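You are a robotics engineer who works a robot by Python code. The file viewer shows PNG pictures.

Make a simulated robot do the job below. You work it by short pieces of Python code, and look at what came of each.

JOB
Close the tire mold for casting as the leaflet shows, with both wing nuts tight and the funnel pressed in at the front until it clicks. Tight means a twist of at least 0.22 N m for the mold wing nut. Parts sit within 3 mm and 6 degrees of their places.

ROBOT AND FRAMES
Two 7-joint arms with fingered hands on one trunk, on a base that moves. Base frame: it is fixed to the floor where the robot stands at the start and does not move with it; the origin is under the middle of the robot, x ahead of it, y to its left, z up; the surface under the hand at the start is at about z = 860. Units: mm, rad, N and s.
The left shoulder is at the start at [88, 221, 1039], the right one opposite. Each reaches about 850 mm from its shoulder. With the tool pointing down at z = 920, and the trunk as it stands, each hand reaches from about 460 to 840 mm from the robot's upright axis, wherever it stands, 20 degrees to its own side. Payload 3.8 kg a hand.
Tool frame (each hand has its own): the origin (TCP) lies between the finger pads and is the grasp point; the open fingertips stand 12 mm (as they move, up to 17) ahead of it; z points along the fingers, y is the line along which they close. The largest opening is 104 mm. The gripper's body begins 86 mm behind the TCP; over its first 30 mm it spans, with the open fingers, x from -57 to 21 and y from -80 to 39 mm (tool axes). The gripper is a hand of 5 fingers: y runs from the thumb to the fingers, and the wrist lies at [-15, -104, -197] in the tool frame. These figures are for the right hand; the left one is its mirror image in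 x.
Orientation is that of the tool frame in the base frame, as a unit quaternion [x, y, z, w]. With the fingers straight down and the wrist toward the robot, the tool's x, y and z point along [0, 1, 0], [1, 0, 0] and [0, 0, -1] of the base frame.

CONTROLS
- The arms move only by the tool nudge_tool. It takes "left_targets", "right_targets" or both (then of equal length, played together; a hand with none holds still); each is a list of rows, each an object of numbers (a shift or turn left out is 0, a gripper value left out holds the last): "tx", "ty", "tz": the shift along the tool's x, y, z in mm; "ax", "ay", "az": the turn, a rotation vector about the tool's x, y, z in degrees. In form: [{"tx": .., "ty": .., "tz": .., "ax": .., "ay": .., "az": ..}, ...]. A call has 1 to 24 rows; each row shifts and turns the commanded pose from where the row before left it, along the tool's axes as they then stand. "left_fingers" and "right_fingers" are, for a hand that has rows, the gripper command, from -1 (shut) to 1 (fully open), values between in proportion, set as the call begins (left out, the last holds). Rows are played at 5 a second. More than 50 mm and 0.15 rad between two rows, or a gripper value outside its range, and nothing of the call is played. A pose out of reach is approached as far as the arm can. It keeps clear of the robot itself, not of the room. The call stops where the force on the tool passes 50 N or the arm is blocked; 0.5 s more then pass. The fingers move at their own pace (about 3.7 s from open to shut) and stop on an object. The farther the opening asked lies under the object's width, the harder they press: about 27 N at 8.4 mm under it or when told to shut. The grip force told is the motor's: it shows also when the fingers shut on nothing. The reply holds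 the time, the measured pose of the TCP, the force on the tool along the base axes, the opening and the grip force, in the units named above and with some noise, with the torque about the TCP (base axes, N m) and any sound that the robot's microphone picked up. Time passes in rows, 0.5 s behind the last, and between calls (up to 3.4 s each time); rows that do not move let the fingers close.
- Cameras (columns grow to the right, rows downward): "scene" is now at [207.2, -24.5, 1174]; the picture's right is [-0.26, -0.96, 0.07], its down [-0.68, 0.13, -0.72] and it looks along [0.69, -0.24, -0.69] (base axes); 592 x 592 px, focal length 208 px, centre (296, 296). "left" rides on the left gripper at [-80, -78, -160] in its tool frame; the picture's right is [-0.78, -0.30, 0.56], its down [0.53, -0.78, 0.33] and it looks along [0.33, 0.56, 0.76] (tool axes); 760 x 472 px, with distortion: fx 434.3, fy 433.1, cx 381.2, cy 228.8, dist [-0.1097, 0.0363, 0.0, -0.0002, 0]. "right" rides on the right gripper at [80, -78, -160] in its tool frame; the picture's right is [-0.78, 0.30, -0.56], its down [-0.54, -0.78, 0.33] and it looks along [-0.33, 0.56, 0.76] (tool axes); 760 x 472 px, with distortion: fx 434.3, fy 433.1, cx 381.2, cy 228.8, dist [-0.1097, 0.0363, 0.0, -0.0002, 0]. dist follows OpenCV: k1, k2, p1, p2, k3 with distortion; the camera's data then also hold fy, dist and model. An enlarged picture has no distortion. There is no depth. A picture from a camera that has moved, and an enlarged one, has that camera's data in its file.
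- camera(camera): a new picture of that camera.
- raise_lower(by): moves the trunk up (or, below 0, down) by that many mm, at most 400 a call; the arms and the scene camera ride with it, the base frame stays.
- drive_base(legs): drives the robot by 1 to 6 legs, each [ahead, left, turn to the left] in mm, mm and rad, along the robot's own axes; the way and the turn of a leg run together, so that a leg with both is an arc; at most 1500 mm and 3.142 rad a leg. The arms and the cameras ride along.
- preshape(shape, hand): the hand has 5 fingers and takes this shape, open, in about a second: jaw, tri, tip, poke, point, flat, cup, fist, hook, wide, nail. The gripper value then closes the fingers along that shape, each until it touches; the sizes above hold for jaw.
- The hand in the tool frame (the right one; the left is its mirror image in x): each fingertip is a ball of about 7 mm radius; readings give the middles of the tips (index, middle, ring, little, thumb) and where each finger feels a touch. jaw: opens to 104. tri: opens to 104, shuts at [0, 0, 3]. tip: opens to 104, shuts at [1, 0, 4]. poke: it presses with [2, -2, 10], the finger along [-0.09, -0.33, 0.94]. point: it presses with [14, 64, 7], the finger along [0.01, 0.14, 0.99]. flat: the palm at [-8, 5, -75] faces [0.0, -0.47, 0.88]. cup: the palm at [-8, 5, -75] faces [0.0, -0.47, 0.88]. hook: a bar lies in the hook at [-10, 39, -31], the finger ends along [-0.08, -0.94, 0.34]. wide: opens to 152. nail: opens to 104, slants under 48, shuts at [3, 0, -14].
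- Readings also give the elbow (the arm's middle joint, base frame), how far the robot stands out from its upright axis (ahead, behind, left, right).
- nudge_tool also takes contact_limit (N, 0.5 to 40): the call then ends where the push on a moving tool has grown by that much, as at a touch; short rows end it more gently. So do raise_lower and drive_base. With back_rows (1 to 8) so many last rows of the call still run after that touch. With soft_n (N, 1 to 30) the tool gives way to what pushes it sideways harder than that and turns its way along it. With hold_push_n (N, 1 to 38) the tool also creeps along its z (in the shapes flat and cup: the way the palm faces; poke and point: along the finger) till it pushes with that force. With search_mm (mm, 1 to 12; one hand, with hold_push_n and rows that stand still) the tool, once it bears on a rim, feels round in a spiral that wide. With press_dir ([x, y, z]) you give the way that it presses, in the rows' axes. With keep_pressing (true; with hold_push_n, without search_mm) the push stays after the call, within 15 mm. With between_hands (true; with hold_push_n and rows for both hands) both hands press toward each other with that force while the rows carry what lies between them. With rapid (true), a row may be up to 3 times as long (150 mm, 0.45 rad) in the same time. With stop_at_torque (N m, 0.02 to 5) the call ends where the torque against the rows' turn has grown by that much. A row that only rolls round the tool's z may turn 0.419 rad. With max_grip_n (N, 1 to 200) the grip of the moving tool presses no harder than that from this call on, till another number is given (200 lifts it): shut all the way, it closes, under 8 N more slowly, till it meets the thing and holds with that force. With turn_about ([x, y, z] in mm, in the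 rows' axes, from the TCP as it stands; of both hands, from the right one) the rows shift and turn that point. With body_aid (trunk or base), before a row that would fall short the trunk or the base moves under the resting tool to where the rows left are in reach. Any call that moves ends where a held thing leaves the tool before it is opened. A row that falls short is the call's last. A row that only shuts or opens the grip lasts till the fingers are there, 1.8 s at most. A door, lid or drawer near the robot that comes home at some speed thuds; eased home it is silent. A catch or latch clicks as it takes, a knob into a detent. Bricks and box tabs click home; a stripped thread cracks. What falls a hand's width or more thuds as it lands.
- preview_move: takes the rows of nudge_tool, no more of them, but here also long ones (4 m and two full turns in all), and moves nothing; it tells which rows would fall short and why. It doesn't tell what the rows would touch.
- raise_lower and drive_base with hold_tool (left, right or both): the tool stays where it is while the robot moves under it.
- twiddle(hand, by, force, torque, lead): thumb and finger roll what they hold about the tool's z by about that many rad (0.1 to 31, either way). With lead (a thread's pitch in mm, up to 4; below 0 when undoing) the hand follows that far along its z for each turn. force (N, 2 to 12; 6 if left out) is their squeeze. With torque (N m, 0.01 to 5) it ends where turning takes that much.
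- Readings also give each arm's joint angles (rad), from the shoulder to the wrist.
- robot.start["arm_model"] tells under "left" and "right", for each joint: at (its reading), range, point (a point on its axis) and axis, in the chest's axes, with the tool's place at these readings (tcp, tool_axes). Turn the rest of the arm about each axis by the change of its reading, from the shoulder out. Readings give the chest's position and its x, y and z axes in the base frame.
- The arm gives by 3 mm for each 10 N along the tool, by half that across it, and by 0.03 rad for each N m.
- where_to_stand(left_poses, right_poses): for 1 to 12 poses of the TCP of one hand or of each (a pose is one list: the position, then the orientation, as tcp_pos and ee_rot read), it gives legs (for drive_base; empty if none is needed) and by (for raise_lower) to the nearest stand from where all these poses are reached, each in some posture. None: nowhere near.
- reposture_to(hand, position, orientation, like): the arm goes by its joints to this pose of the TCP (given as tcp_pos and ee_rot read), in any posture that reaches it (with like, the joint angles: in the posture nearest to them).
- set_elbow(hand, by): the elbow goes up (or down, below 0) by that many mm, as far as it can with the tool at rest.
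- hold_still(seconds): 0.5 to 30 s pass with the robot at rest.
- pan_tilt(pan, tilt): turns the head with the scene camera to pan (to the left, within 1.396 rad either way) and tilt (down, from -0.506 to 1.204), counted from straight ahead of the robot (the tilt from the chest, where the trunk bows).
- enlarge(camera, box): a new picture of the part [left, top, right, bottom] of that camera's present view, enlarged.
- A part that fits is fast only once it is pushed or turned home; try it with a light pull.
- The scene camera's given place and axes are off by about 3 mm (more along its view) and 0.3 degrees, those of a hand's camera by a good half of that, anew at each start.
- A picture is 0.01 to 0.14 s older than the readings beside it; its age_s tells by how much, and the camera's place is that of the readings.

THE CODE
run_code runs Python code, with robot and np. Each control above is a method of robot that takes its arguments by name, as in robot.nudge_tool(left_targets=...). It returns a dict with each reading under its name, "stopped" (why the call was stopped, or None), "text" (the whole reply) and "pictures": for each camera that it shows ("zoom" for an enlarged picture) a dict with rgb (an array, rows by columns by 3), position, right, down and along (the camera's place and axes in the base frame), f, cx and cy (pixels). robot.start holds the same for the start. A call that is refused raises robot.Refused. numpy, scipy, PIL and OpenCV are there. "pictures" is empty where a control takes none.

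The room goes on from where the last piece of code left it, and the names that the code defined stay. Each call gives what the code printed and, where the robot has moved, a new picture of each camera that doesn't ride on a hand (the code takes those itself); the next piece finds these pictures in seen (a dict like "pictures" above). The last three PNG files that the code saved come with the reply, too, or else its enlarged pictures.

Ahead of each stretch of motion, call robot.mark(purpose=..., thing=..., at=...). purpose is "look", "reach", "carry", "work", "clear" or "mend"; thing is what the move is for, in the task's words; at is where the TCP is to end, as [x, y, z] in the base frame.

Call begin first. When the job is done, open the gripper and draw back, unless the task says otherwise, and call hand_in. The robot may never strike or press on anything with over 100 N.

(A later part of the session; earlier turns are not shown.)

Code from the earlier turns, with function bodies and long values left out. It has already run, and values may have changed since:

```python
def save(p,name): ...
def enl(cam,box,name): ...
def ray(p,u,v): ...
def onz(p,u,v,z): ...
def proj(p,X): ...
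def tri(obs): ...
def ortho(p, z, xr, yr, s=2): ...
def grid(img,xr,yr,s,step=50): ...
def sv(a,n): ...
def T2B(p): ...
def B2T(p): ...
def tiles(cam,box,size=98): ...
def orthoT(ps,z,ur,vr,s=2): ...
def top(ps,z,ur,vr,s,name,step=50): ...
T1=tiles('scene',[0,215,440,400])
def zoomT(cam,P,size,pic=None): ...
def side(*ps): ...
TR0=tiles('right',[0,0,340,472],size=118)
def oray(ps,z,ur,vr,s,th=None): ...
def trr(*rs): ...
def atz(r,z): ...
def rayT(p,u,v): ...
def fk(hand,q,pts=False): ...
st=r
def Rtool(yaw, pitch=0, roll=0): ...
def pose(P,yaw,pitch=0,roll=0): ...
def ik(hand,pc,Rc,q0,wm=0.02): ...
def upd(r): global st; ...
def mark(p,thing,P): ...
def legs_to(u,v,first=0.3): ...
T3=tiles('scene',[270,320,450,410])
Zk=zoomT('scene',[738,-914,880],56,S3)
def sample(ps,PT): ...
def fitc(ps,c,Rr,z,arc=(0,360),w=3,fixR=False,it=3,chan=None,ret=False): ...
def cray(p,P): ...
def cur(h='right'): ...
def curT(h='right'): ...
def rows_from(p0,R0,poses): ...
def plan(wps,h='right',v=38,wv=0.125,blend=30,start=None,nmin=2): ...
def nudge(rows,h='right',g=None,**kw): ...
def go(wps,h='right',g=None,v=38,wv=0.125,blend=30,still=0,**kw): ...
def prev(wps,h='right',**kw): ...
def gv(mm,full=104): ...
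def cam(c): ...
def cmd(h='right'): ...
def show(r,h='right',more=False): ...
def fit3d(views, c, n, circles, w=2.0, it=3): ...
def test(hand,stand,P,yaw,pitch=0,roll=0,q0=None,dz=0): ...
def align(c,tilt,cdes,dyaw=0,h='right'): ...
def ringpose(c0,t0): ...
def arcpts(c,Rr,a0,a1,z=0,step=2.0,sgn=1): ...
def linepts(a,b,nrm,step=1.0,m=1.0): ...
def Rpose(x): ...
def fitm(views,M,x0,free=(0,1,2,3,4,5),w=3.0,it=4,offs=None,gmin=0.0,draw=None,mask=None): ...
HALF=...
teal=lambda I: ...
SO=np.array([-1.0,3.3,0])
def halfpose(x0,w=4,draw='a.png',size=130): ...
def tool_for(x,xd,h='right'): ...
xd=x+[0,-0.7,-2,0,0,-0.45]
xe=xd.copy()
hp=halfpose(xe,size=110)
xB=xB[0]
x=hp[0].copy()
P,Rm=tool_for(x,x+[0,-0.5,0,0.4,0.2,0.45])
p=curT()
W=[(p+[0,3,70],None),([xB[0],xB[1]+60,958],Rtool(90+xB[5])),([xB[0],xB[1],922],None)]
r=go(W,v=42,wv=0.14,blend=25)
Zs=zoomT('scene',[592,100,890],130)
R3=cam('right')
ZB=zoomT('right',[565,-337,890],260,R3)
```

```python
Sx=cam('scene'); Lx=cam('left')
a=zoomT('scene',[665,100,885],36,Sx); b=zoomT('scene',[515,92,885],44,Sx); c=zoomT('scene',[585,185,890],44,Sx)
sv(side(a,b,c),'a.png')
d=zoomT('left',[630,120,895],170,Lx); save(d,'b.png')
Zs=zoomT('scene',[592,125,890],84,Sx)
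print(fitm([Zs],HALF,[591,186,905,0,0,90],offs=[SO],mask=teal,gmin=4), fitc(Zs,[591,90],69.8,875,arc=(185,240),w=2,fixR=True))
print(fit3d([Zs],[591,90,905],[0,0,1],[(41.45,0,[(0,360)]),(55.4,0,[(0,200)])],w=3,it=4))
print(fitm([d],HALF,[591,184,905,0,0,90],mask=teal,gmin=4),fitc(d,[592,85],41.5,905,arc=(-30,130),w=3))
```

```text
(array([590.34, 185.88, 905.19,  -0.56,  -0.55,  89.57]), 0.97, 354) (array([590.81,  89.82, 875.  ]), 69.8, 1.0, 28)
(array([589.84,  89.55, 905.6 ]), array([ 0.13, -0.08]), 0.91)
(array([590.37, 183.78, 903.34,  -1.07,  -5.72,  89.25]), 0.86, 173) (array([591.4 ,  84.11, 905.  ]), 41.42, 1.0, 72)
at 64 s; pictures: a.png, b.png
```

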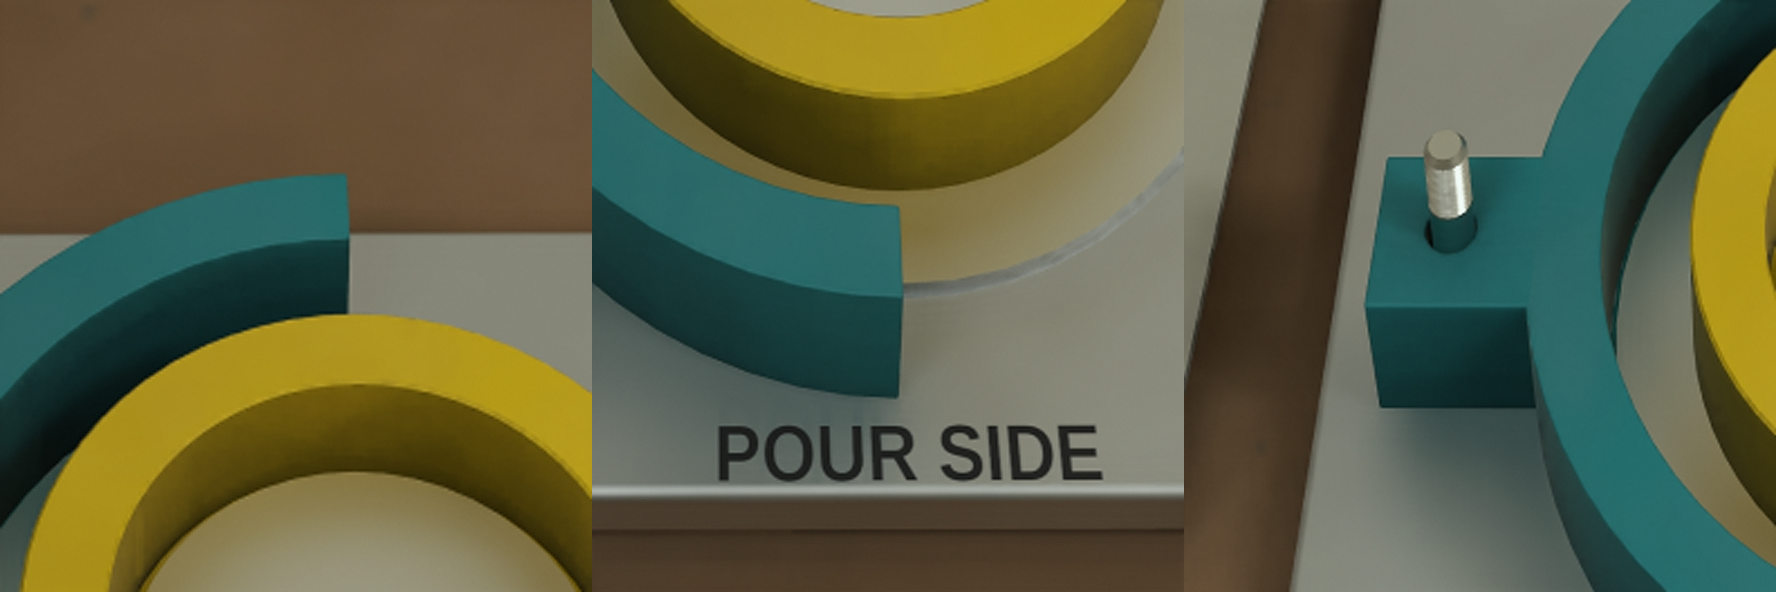

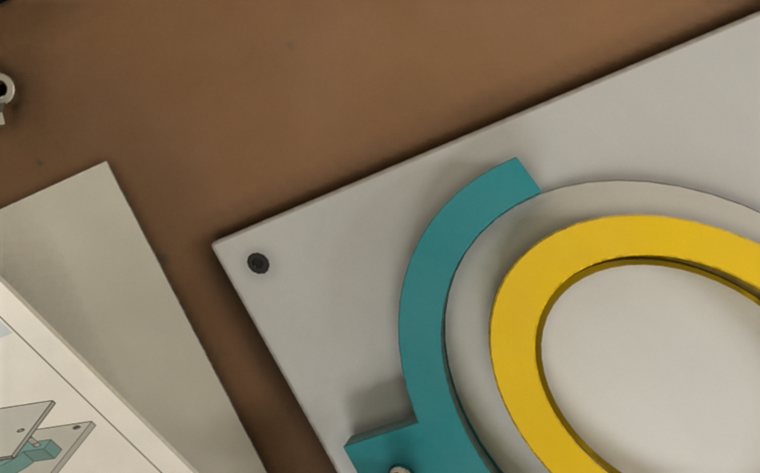

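```python
xB=np.array([582.2,-335.4,893,0,0,-5.4])
G=np.array([582.6,-335.5,881])
mark('reach','near mold half',G)
r=go([(G+[0,0,28],Rtool(84.6)),(G,None)],v=14,blend=8)
assert np.linalg.norm(curT()-G)<3.5 and not r['stopped']
r=go([(G*[1,1,0]+[0,0,curT()[2]],None)],g=-1,max_grip_n=20,still=2); show(r,more=True)
if 20<r['right_finger_gap']<33 and r['right_gripper_force']>12:
    mark('carry','near mold half',[592,-12,895])
    p=curT(); R0=cur()[1]; xd=np.array([591.8,-12.6,975,0,0,-90.1]); P,Rm=tool_for(xB,xd)
    W=[(p+[-5,0,85],None),(P+[0,-60,14],Rm),(P,Rm)]
    r=go(W,v=34,wv=0.13,blend=35); show(r,more=True)
    hp=halfpose(xd+[0,1,-1,-5,0,0],w=5)
```

```text
t 65.4 stop None | T [ 585.11 -336.46  879.3 ] yaw 84.6 z [-0.002, -0.0, -1.0] F [-0.44  0.38  0.  ] M [-0.016, -0.016, 0.0] gap 47.9 grip 0.1
    right joints allow a turn about the tool's z of : [1.047, -1.396]
t 66.7 stop None | T [ 582.52 -335.3   879.1 ] yaw 84.6 z [0.0, -0.002, -1.0] F [0.06 0.08 0.24] M [0.05, -0.026, 0.02] gap 24.7 grip 20.4
    right_touch : [[9.1, 13.4, 4.3], [-8.9, 13.8, 4.4], None, None, [0.2, -16.2, 3.3]]
    right joints allow a turn about the tool's z of : [1.047, -1.396]
   q [1.045, 1.236, -1.216, 1.115, 2.15, -1.386, -1.773] tips [[9.4, 19.2, 3.2], [-8.4, 18.7, 3.6], [-24.8, -7.3, -56.1], [-37.8, -8.2, -61.4], [-0.4, -22.0, 2.3]] base [143.58 121.52] -17.65 chest [ 131.87  120.66 1227.9 ] elbow [ 278.98 -366.74 1167.7 ]
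t 70.5 stop None | T [592.   -15.63 958.6 ] yaw -0.3 z [-0.001, -0.004, -1.0] F [ 0.36  1.17 -1.9 ] M [-0.048, -0.015, -0.01] gap 23.2 grip 19.7
    right_touch : [[8.0, 14.4, 4.1], [-9.0, 13.8, 3.2], None, None, [-0.7, -15.3, 3.5]]
    right joints allow a turn about the tool's z of : [1.745, -4.014]
   q [1.129, 0.96, -1.267, 2.215, 0.667, -1.419, 1.23] tips [[8.0, 19.3, 4.2], [-9.3, 18.7, 3.0], [-24.3, -4.9, -65.9], [-37.1, -5.1, -71.1], [0.0, -19.0, 3.2]] base [143.58 121.52] -17.65 chest [ 131.96  120.69 1228.4 ] elbow [ 342.51 -322.13 1142.5 ]
S (array([592.14, -11.59, 972.2 ,  -5.73,   0.01, -90.62]), 0.93, 247)
R (array([591.29, -12.27, 972.66,  -5.51,   0.1 , -91.07]), 0.95, 331)
both (array([591.09, -11.81, 973.42,  -6.01,  -0.02, -91.04]), 0.77, 544)
at 71 s; pictures: scene, a.png
```

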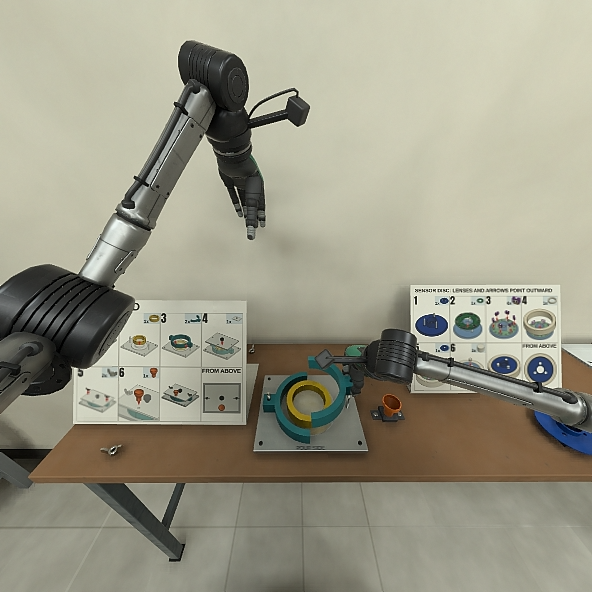

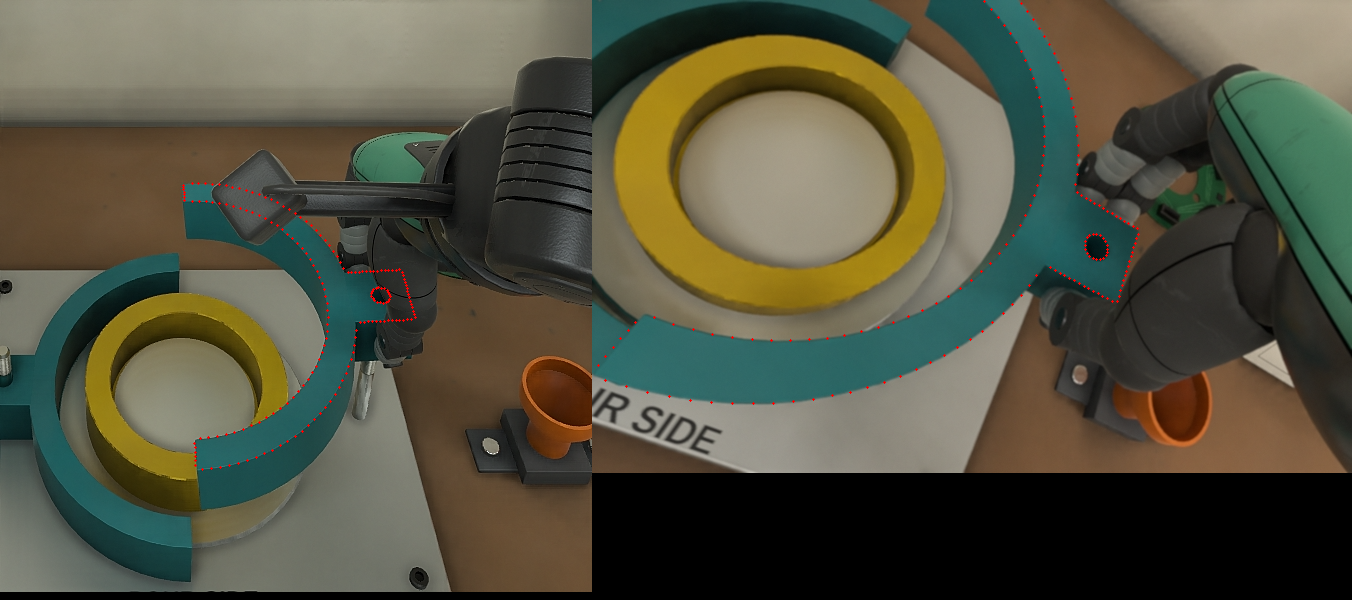

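```python
x=(hp[0]+hp[1])/2
xd=np.array([592.0,-12.8,965,0,0,-90.0]); P,Rm=tool_for(x,xd)
r=go([(P,Rm),(P-[0,0,22],Rm)],v=5,wv=0.04,blend=0,contact_limit=6)
xe=xd.copy(); xe[2]+=curT()[2]-P[2]
hp=halfpose(xe,size=110)
```

```text
t 72.7 stop None | T [593.38 -13.39 931.1 ] yaw 0.6 z [-0.004, 0.094, -0.996] F [-0.54 -0.6  -1.7 ] M [-0.057, -0.019, 0.0] gap 23.2 grip 19.5
    right_touch : [[7.5, 14.4, 3.7], [-9.7, 13.9, 2.7], None, None, [-0.1, -16.2, 3.4]]
    right joints allow a turn about the tool's z of : [1.92, -3.84]
S (array([591.8 , -11.48, 944.77,  -0.17,   0.19, -89.71]), 0.93, 285)
R (array([590.76, -12.87, 945.47,   0.08,   0.2 , -90.16]), 0.96, 330)
both (array([590.07, -12.47, 947.07,  -1.08,   0.48, -90.46]), 0.74, 522)
at 73 s; pictures: scene, a.png
```

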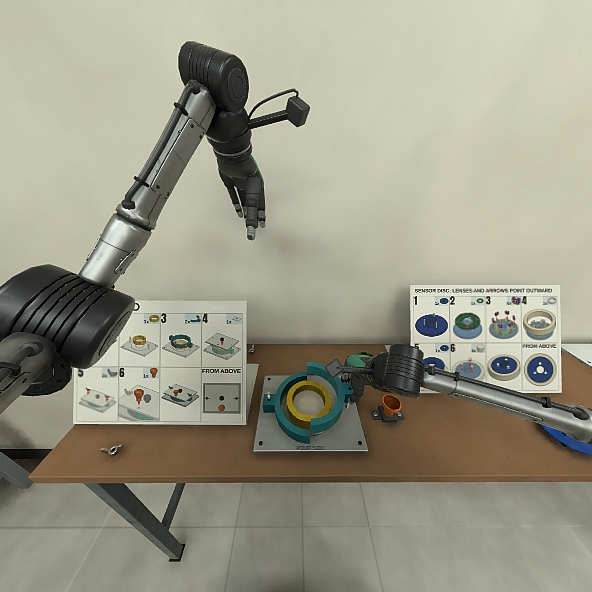

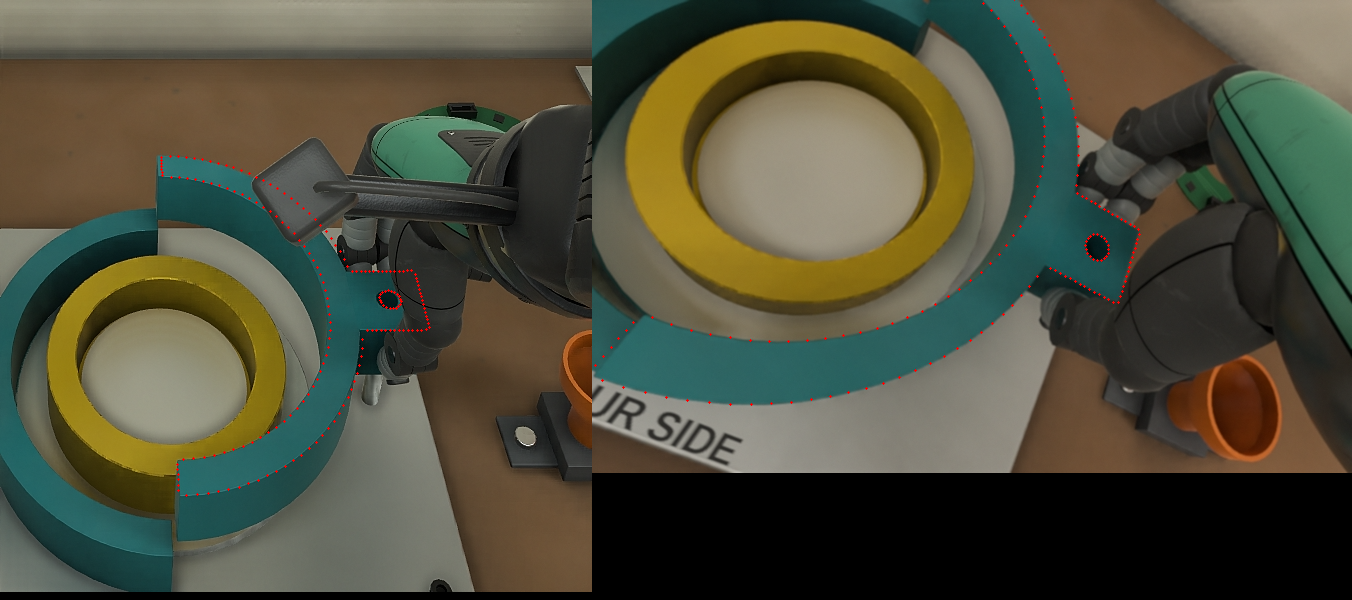

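```python
x=(hp[0]+hp[1])/2
xd=x+[0.4,-1.3,-3,0,0,-0.15]; xd[3:5]=0; P,Rm=tool_for(x,xd)
r=go([(P,Rm),(P-[0,0,30],Rm)],v=4.5,wv=0.04,blend=0,contact_limit=5)
xe=xd.copy(); xe[2]+=curT()[2]-P[2]
hp=halfpose(xe,size=110)
print('ring S',fitc(hp[3],[590,89.5],41.45,905,w=2),'ring R',fitc(hp[4],[591,86.3],41.45,905,w=2))
```

```text
t 74.8 stop None | T [591.23 -13.88 898.7 ] yaw 0.6 z [0.002, 0.092, -0.996] F [-0.66  0.1  -1.2 ] M [-0.063, 0.0, 0.01] gap 23.2 grip 19.9
    right_touch : [[8.1, 14.1, 3.7], [-9.3, 13.8, 2.8], None, None, [0.1, -16.0, 2.6]]
    right joints allow a turn about the tool's z of : [1.92, -3.84]
S (array([591.88, -12.85, 911.27,  -0.27,  -0.45, -89.63]), 0.91, 262)
R (array([592.95, -13.76, 912.66,  -0.01,  -0.35, -90.16]), 0.95, 317)
both (array([593.29, -13.83, 912.09,  -1.7 ,  -2.32, -89.95]), 0.74, 469)
ring S (array([590.17,  89.51, 905.  ]), 41.5, 0.93, 180) ring R (array([591.96,  85.9 , 905.  ]), 39.81, 0.51, 170)
at 75 s; pictures: scene, a.png
```

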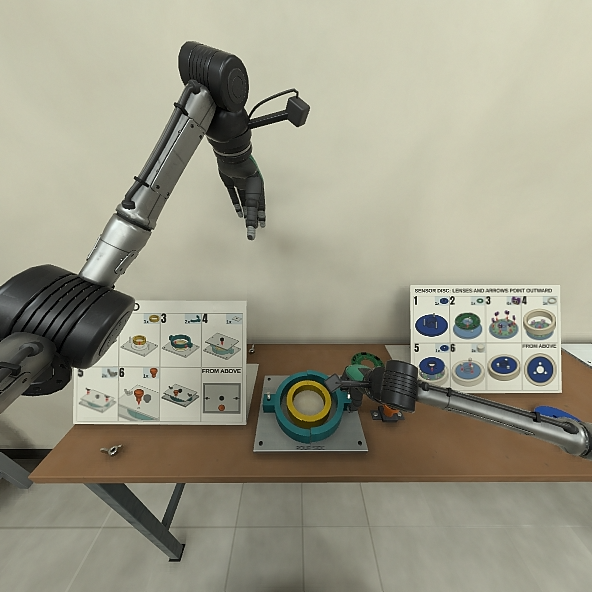

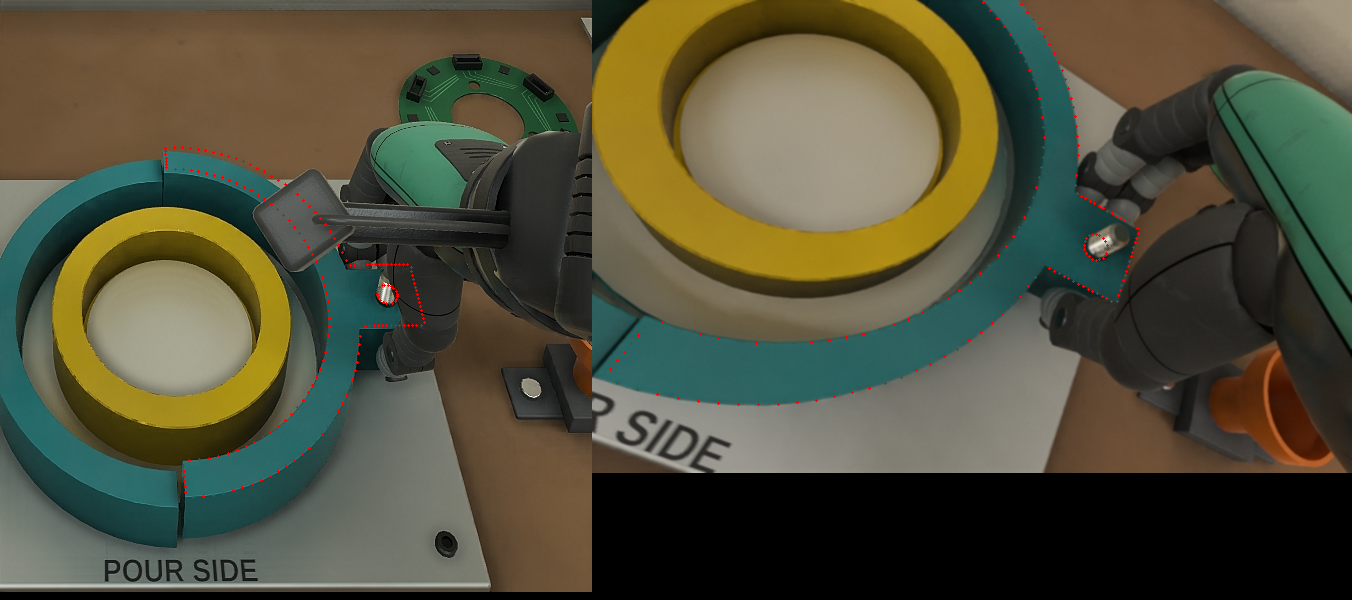

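```python
p=curT()
r=go([(p+[0,0.4,-9],None)],v=3,blend=0,contact_limit=6)
hp=halfpose(np.array([592,-13,905,0,0,-90.]),size=110)
Zs=zoomT('scene',[592,110,890],96)
print('A',fitm([Zs],HALF,[591,186,905,0,0,90],offs=[SO],mask=teal,gmin=4))
Sx=cam('scene'); a=zoomT('scene',[665,92,890],36,Sx); b=zoomT('scene',[515,92,885],44,Sx); sv(side(a,b),'b.png')
```

```text
t 76.1 stop None | T [592.02 -13.73 890.6 ] yaw 0.6 z [0.006, 0.094, -0.996] F [ 0.31 -0.32  3.3 ] M [-0.047, 0.016, 0.01] gap 23.3 grip 20.0
    right_touch : [[8.0, 15.6, 4.3], [-9.0, 13.7, 2.2], None, None, [-0.1, -16.1, 3.3]]
    right joints allow a turn about the tool's z of : [1.92, -3.84]
S (array([592.63, -13.21, 903.28,  -0.12,  -0.11, -89.67]), 0.94, 263)
R (array([590.65, -13.78, 905.17,   0.17,   0.1 , -90.24]), 0.93, 307)
both (array([590.65, -13.53, 905.77,  -0.26,   0.05, -90.16]), 0.67, 522)
A (array([590.18, 186.07, 905.22,  -0.59,  -0.48,  89.77]), 0.96, 355)
at 76 s; pictures: scene, a.png, b.png
```

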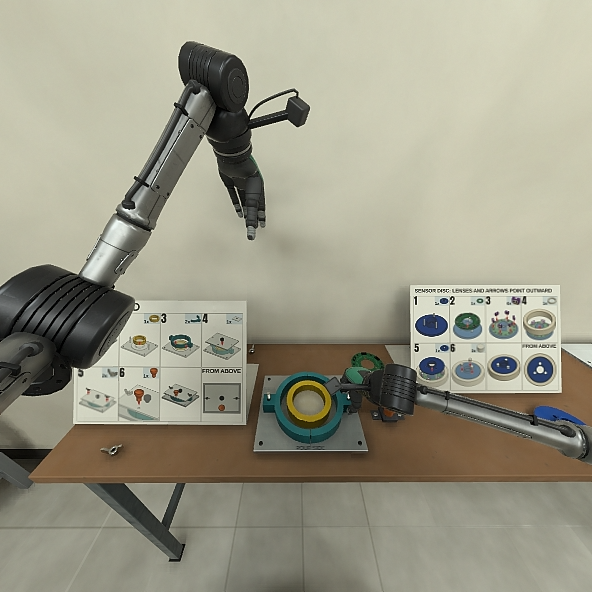

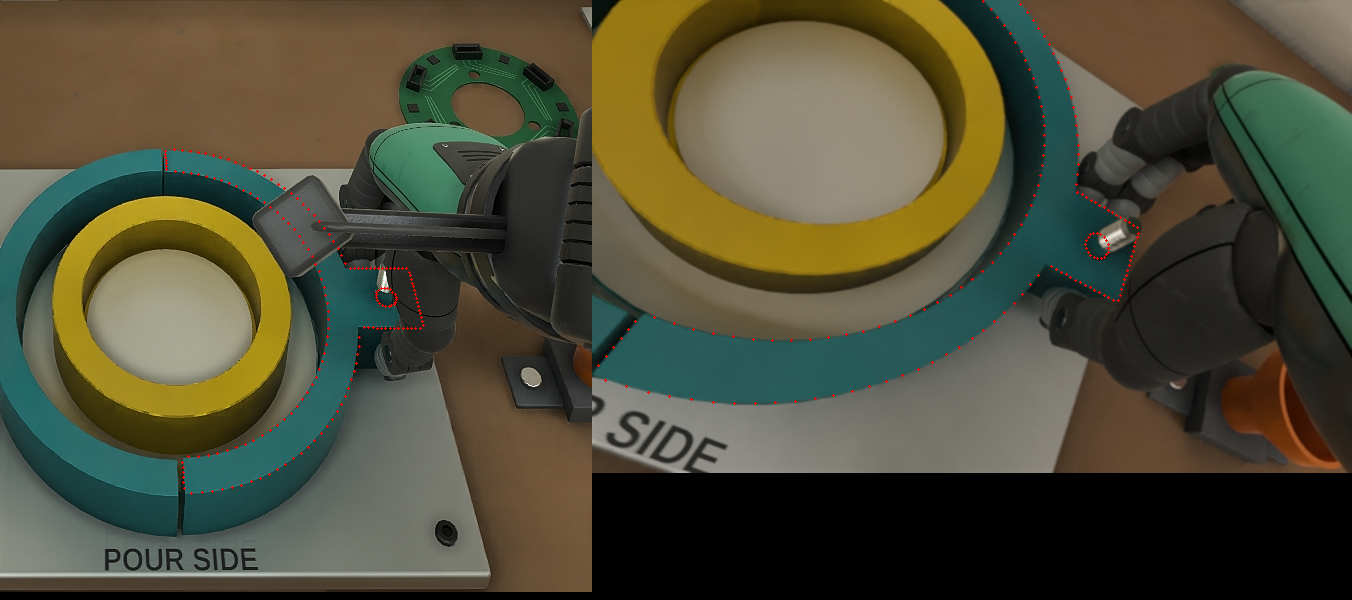

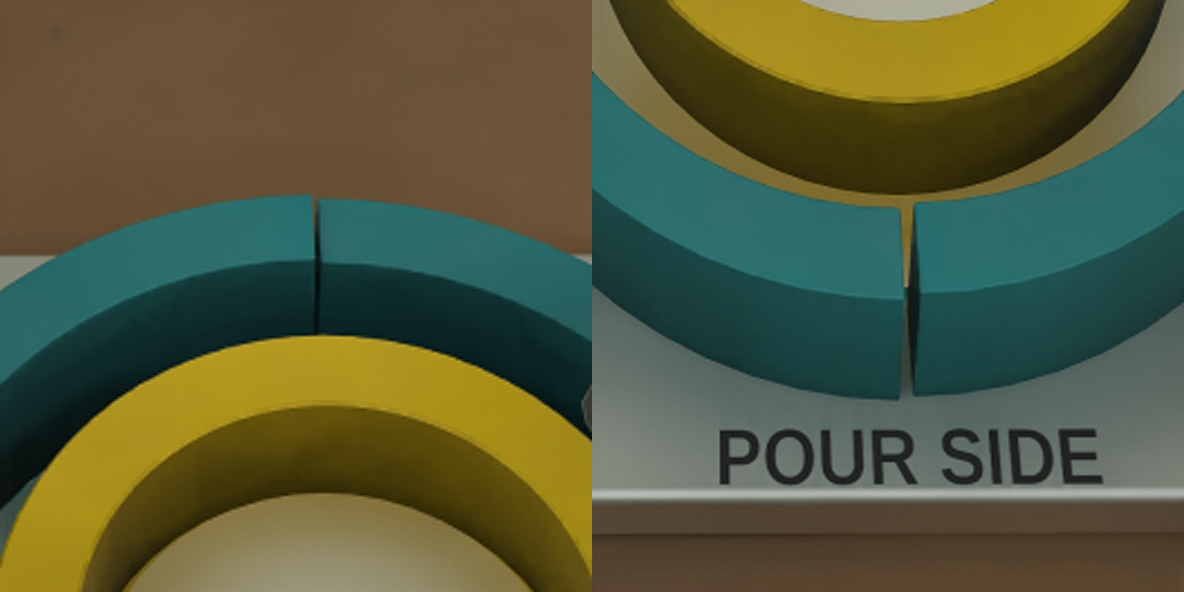

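```python
p=curT()
mark('clear','near mold half',p+[0,0,55])
r=nudge([{'tz':0.0}],g=gv(50))
mark('mend','far mold half',[537,100,902])
r=go([(p+[0,-3,62],None),([530,100,945],Rtool(0)),([530,100,920],None)],v=30,blend=20,g=gv(62)); show(r,more=True)
th=np.array(st['right_fingertips'][4]); uc=590.5-np.sqrt(91.8**2-13**2)-th[1]; print(uc)
r=go([([uc-4,100,899+th[2]],Rtool(0)),([uc+1.6,100,899+th[2]],None)],v=4.5,blend=3,contact_limit=3)
Zs=zoomT('scene',[592,110,890],96)
print('A',fitm([Zs],HALF,[591,186,905,0,0,90],offs=[SO],mask=teal,gmin=4))
Rr=cam('right'); Zr=robot.enlarge(camera='right',box=[100,0,600,400])['pictures']['zoom']
print('A',fitm([Zr],HALF,[591,186,905,0,0,90],mask=teal,gmin=4))
save(Zs,'a.png'); save(Zr,'b.png')
```

```text
t 77.8 stop None | T [591.89 -13.35 888.5 ] yaw 0.5 z [0.005, 0.095, -0.995] F [ 0.27 -0.04  0.84] M [-0.012, 0.038, 0.01] gap 49.9 grip 0.0
    right joints allow a turn about the tool's z of : [1.92, -3.84]
t 80.1 stop None | T [529.73 100.62 923.5 ] yaw 0.3 z [0.002, 0.006, -1.0] F [ 0.5  -0.89  0.5 ] M [-0.016, -0.016, 0.04] gap 60.0 grip 0.1
    right joints allow a turn about the tool's z of : [1.396, -4.363]
   q [1.084, 0.611, -1.435, 2.215, 0.449, -1.639, 1.482] tips [[8.4, 37.8, 3.9], [-9.2, 38.4, 3.6], [-24.5, -7.0, -56.0], [-37.1, -7.9, -62.1], [-0.3, -38.7, 3.5]] base [143.58 121.52] -17.65 chest [ 131.65  121.   1229.5 ] elbow [ 394.5  -242.99 1094.  ]
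538.3251409904808
t 82.0 stop None | T [539.25 100.45 901.8 ] yaw -0.1 z [-0.008, -0.001, -1.0] F [-0.15  0.48 -0.9 ] M [-0.013, 0.006, -0.03] gap 60.6 grip 0.0
    right_touch : [None, None, None, None, [-0.9, -32.1, 3.1]]
    right joints allow a turn about the tool's z of : [1.571, -4.363]
A (array([590.04, 186.16, 905.39,  -0.72,  -0.32,  89.75]), 0.96, 294)
A (array([591.18, 185.03, 905.99,  -0.57,  -0.66,  89.23]), 0.97, 314)
at 82 s; pictures: scene, a.png, b.png
```

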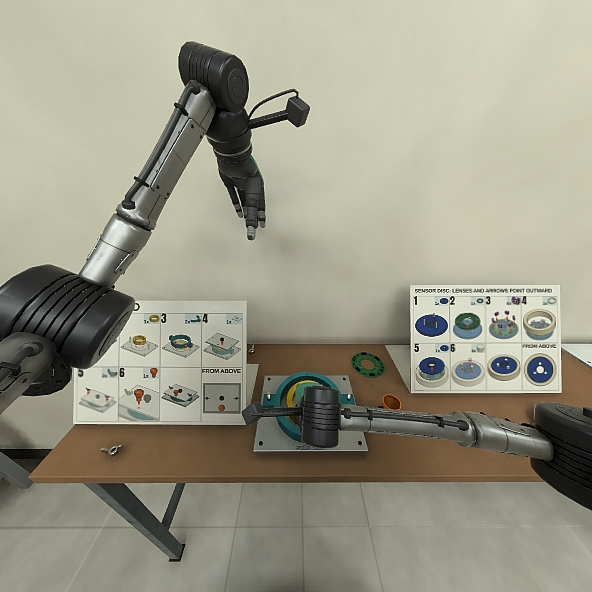

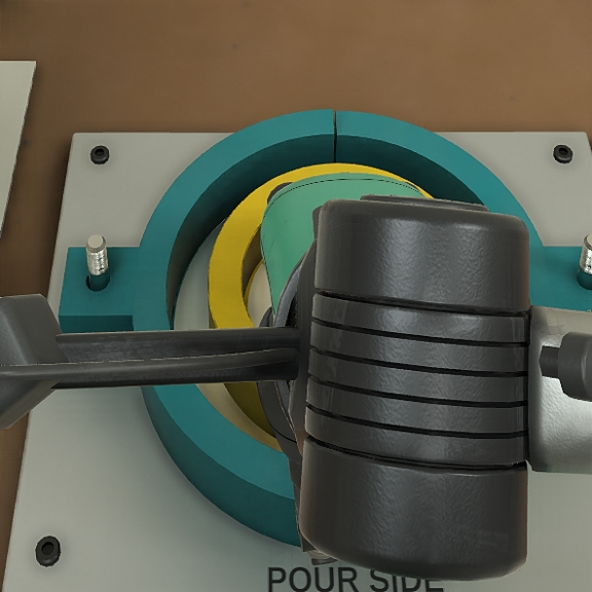

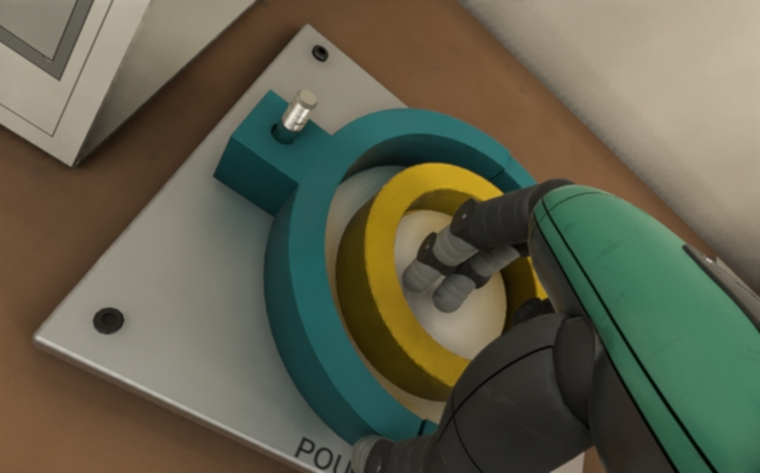

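```python
r=nudge([{'ty':1.0},{'ty':1.0},{'ty':0.0},{'ty':0.0}],contact_limit=4)
Zs=zoomT('scene',[592,110,890],96)
print('A',fitm([Zs],HALF,[591,186,905,0,0,90],offs=[SO],mask=teal,gmin=4))
Zr=robot.enlarge(camera='right',box=[100,0,600,400])['pictures']['zoom']
print('A',fitm([Zr],HALF,[591,186,905,0,0,90],mask=teal,gmin=4))
save(zoomT('scene',[665,92,890],36),'a.png')
```

```text
t 83.1 stop None | T [542.09  99.48 898.9 ] yaw -0.2 z [-0.008, -0.001, -1.0] F [-0.73 -0.32  0.09] M [-0.041, -0.003, -0.02] gap 62.0 grip 0.1
    right_touch : [None, None, None, None, [-2.4, -31.6, 2.8]]
    right joints allow a turn about the tool's z of : [1.571, -4.189]
A (array([590.67, 185.96, 904.82,  -0.07,   0.27,  90.66]), 0.99, 298)
A (array([592.78, 183.86, 905.62,  -0.16,   0.1 ,  90.02]), 0.97, 309)
at 83 s; pictures: scene, a.png
```

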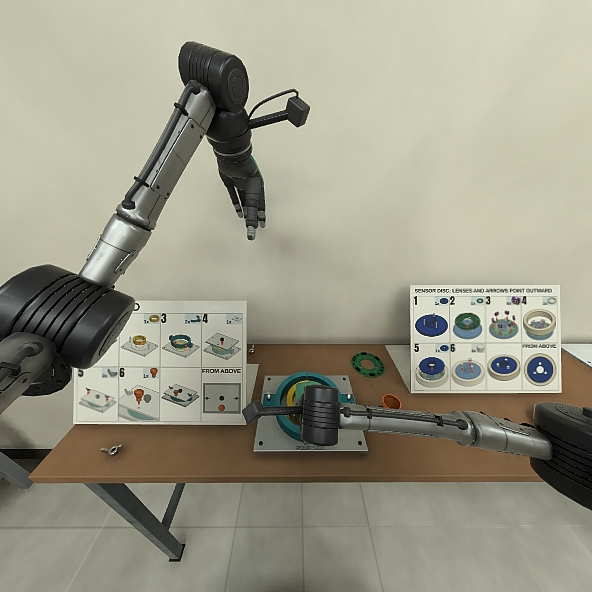

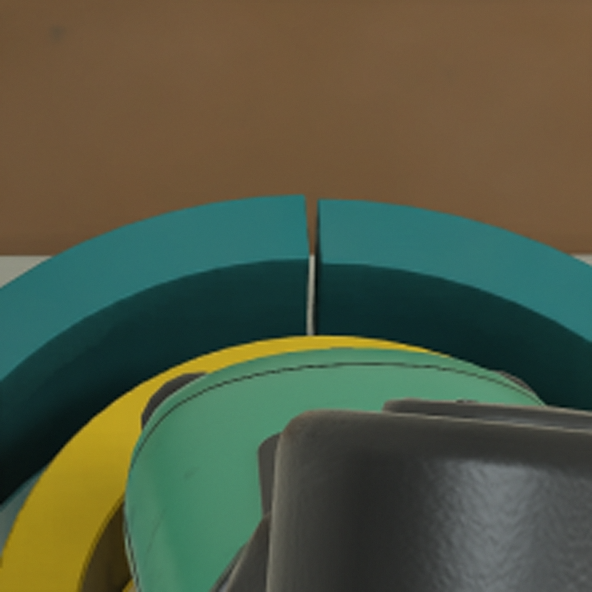

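```python
p=curT()
mark('clear','far mold half',[590,10,990])
r=go([(p+[-4,0,55],None),([590,10,990],Rtool(0))],v=34,blend=25)
Zs=zoomT('scene',[592,110,890],96); save(Zs,'b.png')
Rr=cam('right'); Zr=robot.enlarge(camera='right',box=[0,30,480,440])['pictures']['zoom']
print('A',fitm([Zr],HALF,[592,185,905,0,0,90],mask=teal,gmin=4),'B',fitm([Zr],HALF,[592,-13.5,905,0,0,-90],mask=teal,gmin=4))
mark('reach','top plate',[740,-931,890])
r=upd(robot.drive_base(legs=legs_to(125,-800))); show(r); show(r,more=True)
S5=cam('scene'); Zs=zoomT('scene',[740,-925,875],100,S5); R5=cam('right'); Zr=zoomT('right',[740,-930,875],330,R5)
sv(side(grid(orthoT(Zs,868,(640,840),(-1060,-800),3),(640,840),(-1060,-800),3),grid(orthoT(R5,868,(640,840),(-1060,-800),3),(640,840),(-1060,-800),3)),'a.png')
```

```text
t 85.0 stop None | T [588.85   9.95 991.8 ] yaw -0.1 z [0.002, -0.004, -1.0] F [-0.1  -0.35  0.2 ] M [0.013, 0.025, 0.01] gap 61.4 grip 0.0
    right joints allow a turn about the tool's z of : [1.745, -4.014]
A (array([592.12, 185.37, 904.2 ,  -0.15,  -0.2 ,  89.94]), 0.98, 290) B (array([589.59, -13.01, 905.93,  -0.14,   0.62, -90.79]), 0.97, 320)
t 91.0 stop None | T [ 558.87 -918.45  992.5 ] yaw -1.4 z [0.003, -0.002, -1.0] F [0.73 0.03 0.4 ] M [0.006, -0.051, 0.01] gap 61.4 grip 0.0
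   q [1.197, 0.883, -1.239, 2.225, 0.721, -1.525, 1.248] tips [[8.4, 37.8, 3.9], [-9.2, 38.4, 3.6], [-24.5, -7.0, -56.0], [-37.1, -7.9, -62.1], [0.3, -38.9, 2.3]] base [ 113.36 -796.77] -19.08 chest [ 101.49 -798.41 1227.7 ] elbow [  325.52 -1231.27  1148.2 ]
at 91 s; pictures: scene, b.png, a.png
```

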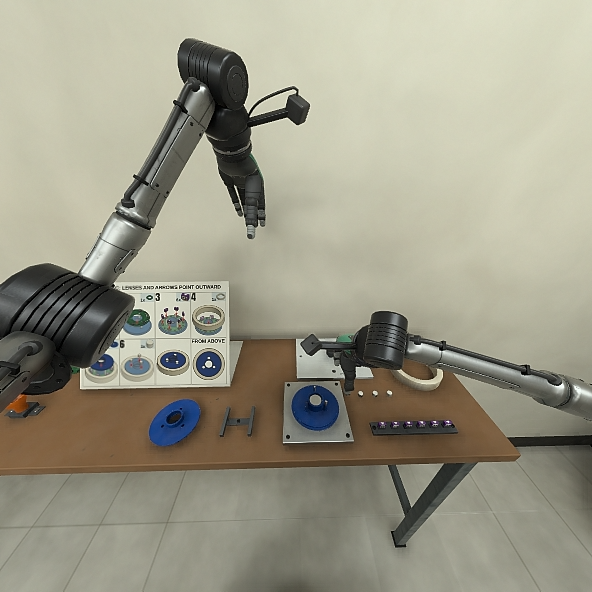

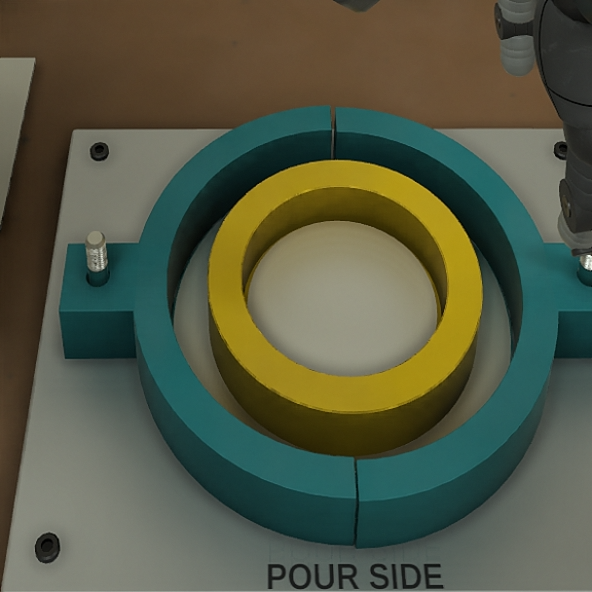

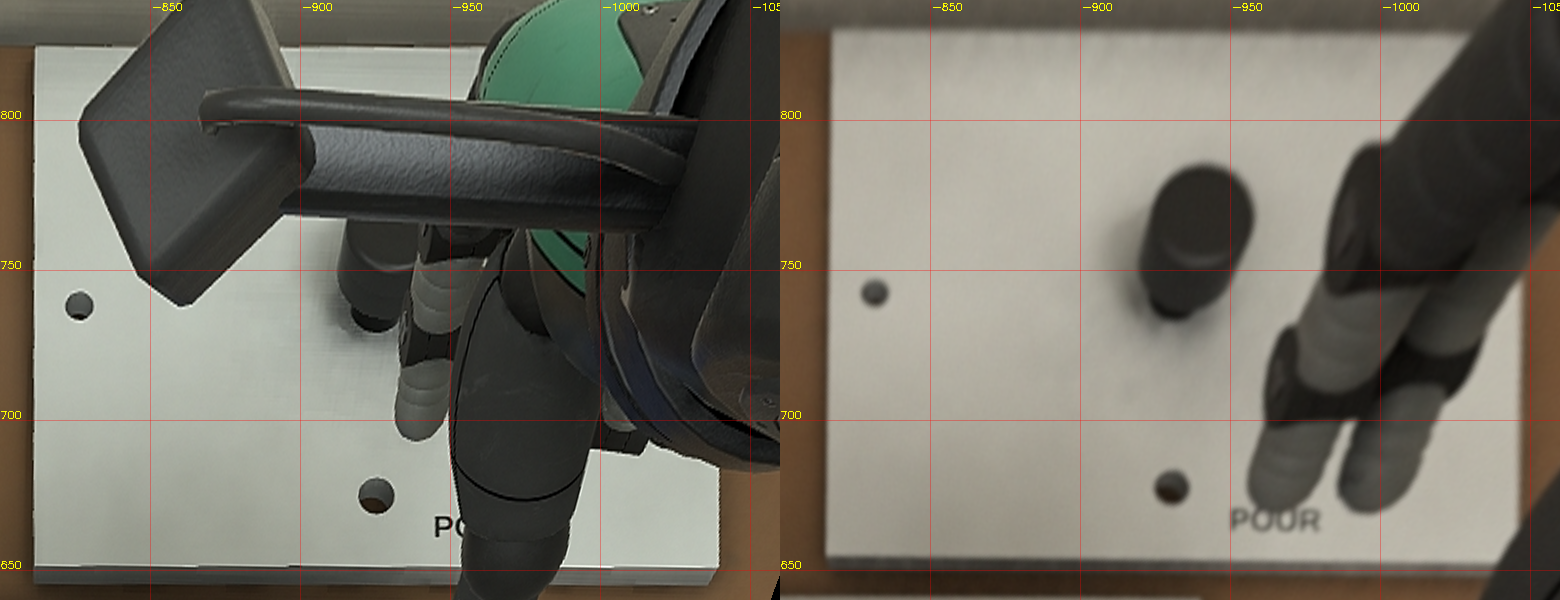

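```python
h1=fitc(T3,[739,-826],4.7,868,w=2.5);h2=fitc(T3,[739,-1024.5],4.7,868,w=2.5);h3=fitc(T3,[676,-925.5],6,868,w=2.5); print(h1,h2,h3)
lc=(h1[0]+h2[0])/2
for z in [894,896,898]: print(fitc(Zk,lc,15.5,z,arc=(-100,50),w=3),lc)
LID=np.r_[arcpts([0,99],4.6,0,355,step=0.5,sgn=-1),arcpts([0,-99],4.6,0,355,step=0.5,sgn=-1),arcpts([-63.1,0],5.95,0,355,step=0.6,sgn=-1),
 linepts([86.8,-114,0],[86.8,114,0],[1,0,0],4,3),linepts([-86.8,-114,0],[-86.8,114,0],[-1,0,0],4,3),linepts([-86.8,114,0],[86.8,114,0],[0,1,0],4,3),linepts([-86.8,-114,0],[86.8,-114,0],[0,-1,0],4,3)]
print(fitm([T3],LID,[739,-925.3,868,0,0,0],gmin=4,w=2))
mark('reach','top plate',[740.5,-930.5,890])
r=go([([725,-930.5,965],Rtool(0)),([740.5,-930.5,918],None)],v=34,blend=30,g=gv(50))
R5=cam('right'); Zr=robot.enlarge(camera='right',box=[60,60,560,472])['pictures']['zoom']
xL=fitm([Zr],LID,[740.5,-930.5,868,0,0,0],free=(0,1,5),gmin=4,draw='a.png'); print(xL); xL=xL[0]
```

```text
(array([ 739.27, -826.42,  868.  ]), 4.7, 1.0, 180) (array([  738.78, -1024.51,   868.  ]), 4.7, 0.99, 180) (array([ 675.92, -925.52,  868.  ]), 6.03, 0.98, 180)
(array([ 740.33, -926.04,  894.  ]), 15.22, 1.0, 75) [ 739.03 -925.47  868.  ]
(array([ 738.21, -924.92,  896.  ]), 15.17, 1.0, 75) [ 739.03 -925.47  868.  ]
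(array([ 736.09, -923.8 ,  898.  ]), 15.1, 1.0, 75) [ 739.03 -925.47  868.  ]
(array([ 738.47, -925.27,  868.52,    0.03,    0.21,   -0.09]), 0.95, 375)
t 93.0 stop None | T [ 739.22 -930.83  917.7 ] yaw 0.2 z [0.0, -0.003, -1.0] F [-0.03  0.1   0.  ] M [-0.016, 0.016, -0.02] gap 49.7 grip 0.0
    right joints allow a turn about the tool's z of : [1.396, -1.396]
(array([ 740.21, -930.64,  868.  ,    0.  ,    0.  ,   -0.58]), 0.49, 239)
at 93 s; pictures: scene, a.png
```

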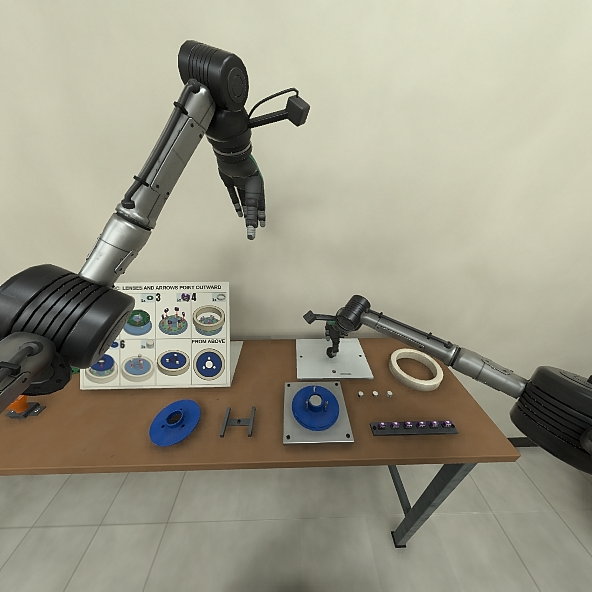

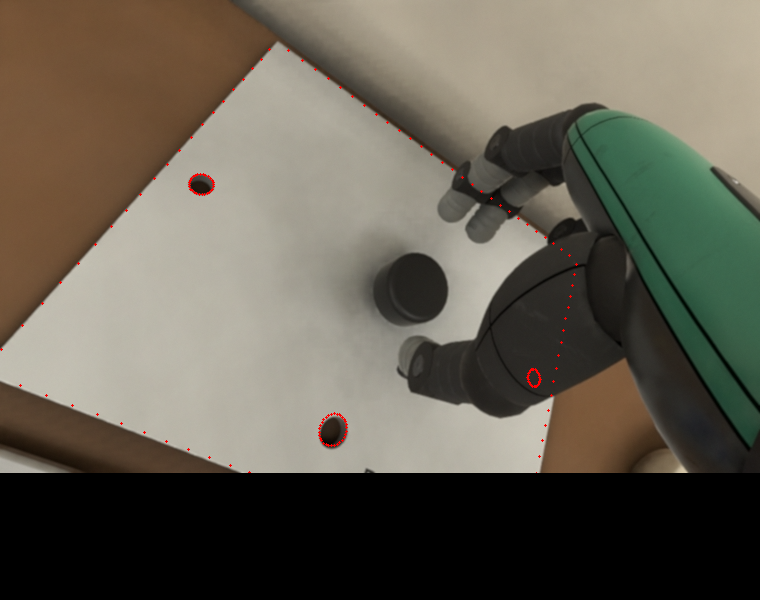

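```python
xL=fitm([Zr],LID,xL,gmin=4); print(xL); xL=xL[0]
G=np.array([739.2,-930.6,890.5])
r=go([(G+[0,0,1],Rtool(0))],v=12)
assert np.linalg.norm(curT()-G)<3.5 and not r['stopped']
r=go([(G,None)],g=-1,max_grip_n=27,still=2); show(r,more=True)
if 20<r['right_finger_gap']<33 and r['right_gripper_force']>12:
    mark('carry','top plate',[592,86.4,935])
    p=curT(); r=go([(p+[0,0,16],None)],v=6,still=2); show(r,more=True)
    Zr=robot.enlarge(camera='right',box=[60,0,560,472])['pictures']['zoom']
    print(fitm([Zr],LID,np.r_[np.array([740,-930.6,868])+curT()-p,0,0,-0.3],gmin=4,w=4,it=5,draw='a.png'))
    save(zoomT('scene',[740,-925,890],100),'b.png')
```

```text
(array([ 739.26, -930.8 ,  869.93,   -0.17,   -0.07,   -0.71]), 0.97, 237)
t 94.3 stop None | T [ 739.83 -930.42  890.5 ] yaw -0.1 z [0.0, 0.0, -1.0] F [ 0.47 -0.16 -0.5 ] M [-0.016, 0.016, 0.02] gap 49.7 grip 0.1
    right joints allow a turn about the tool's z of : [1.396, -1.396]
t 97.0 stop None | T [ 739.82 -931.05  890.9 ] yaw -0.1 z [-0.003, -0.0, -1.0] F [-0.2   0.48 -0.03] M [0.022, -0.035, 0.0] gap 21.7 grip 27.0
    right_touch : [[7.1, 15.9, 4.7], [-6.7, 13.8, 5.2], None, None, [-0.7, -14.6, 2.7]]
    right joints allow a turn about the tool's z of : [1.396, -1.396]
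   q [1.168, 0.538, -1.274, 1.356, 0.688, -1.077, 0.887] tips [[8.7, 18.9, 3.5], [-10.1, 18.1, 4.2], [-25.4, -5.1, -65.3], [-37.0, -6.0, -69.6], [-0.2, -19.5, 3.1]] base [ 113.33 -796.67] -19.08 chest [ 102.29 -797.63 1228.6 ] elbow [  375.11 -1150.6   1118.1 ]
t 98.6 stop None | T [ 739.09 -931.08  909.4 ] yaw -0.1 z [-0.003, -0.0, -1.0] F [-0.07 -0.42 -2.89] M [-0.006, -0.013, 0.0] gap 21.2 grip 27.5
    right_touch : [[8.6, 14.5, 4.8], [-6.3, 14.3, 5.0], None, None, [1.8, -14.2, 3.5]]
    right joints allow a turn about the tool's z of : [1.396, -1.396]
   q [1.208, 0.552, -1.286, 1.384, 0.719, -1.105, 0.89] tips [[9.1, 18.1, 3.0], [-10.1, 18.1, 4.2], [-24.6, -3.9, -65.0], [-37.0, -6.0, -69.6], [-0.2, -19.5, 3.1]] base [ 113.33 -796.67] -19.08 chest [ 103.6  -796.15 1227.3 ] elbow [  380.64 -1155.95  1124.3 ]
(array([ 739.48, -931.41,  887.22,   -1.01,    0.32,   -1.53]), 0.92, 281)
at 99 s; pictures: scene, a.png, b.png
```

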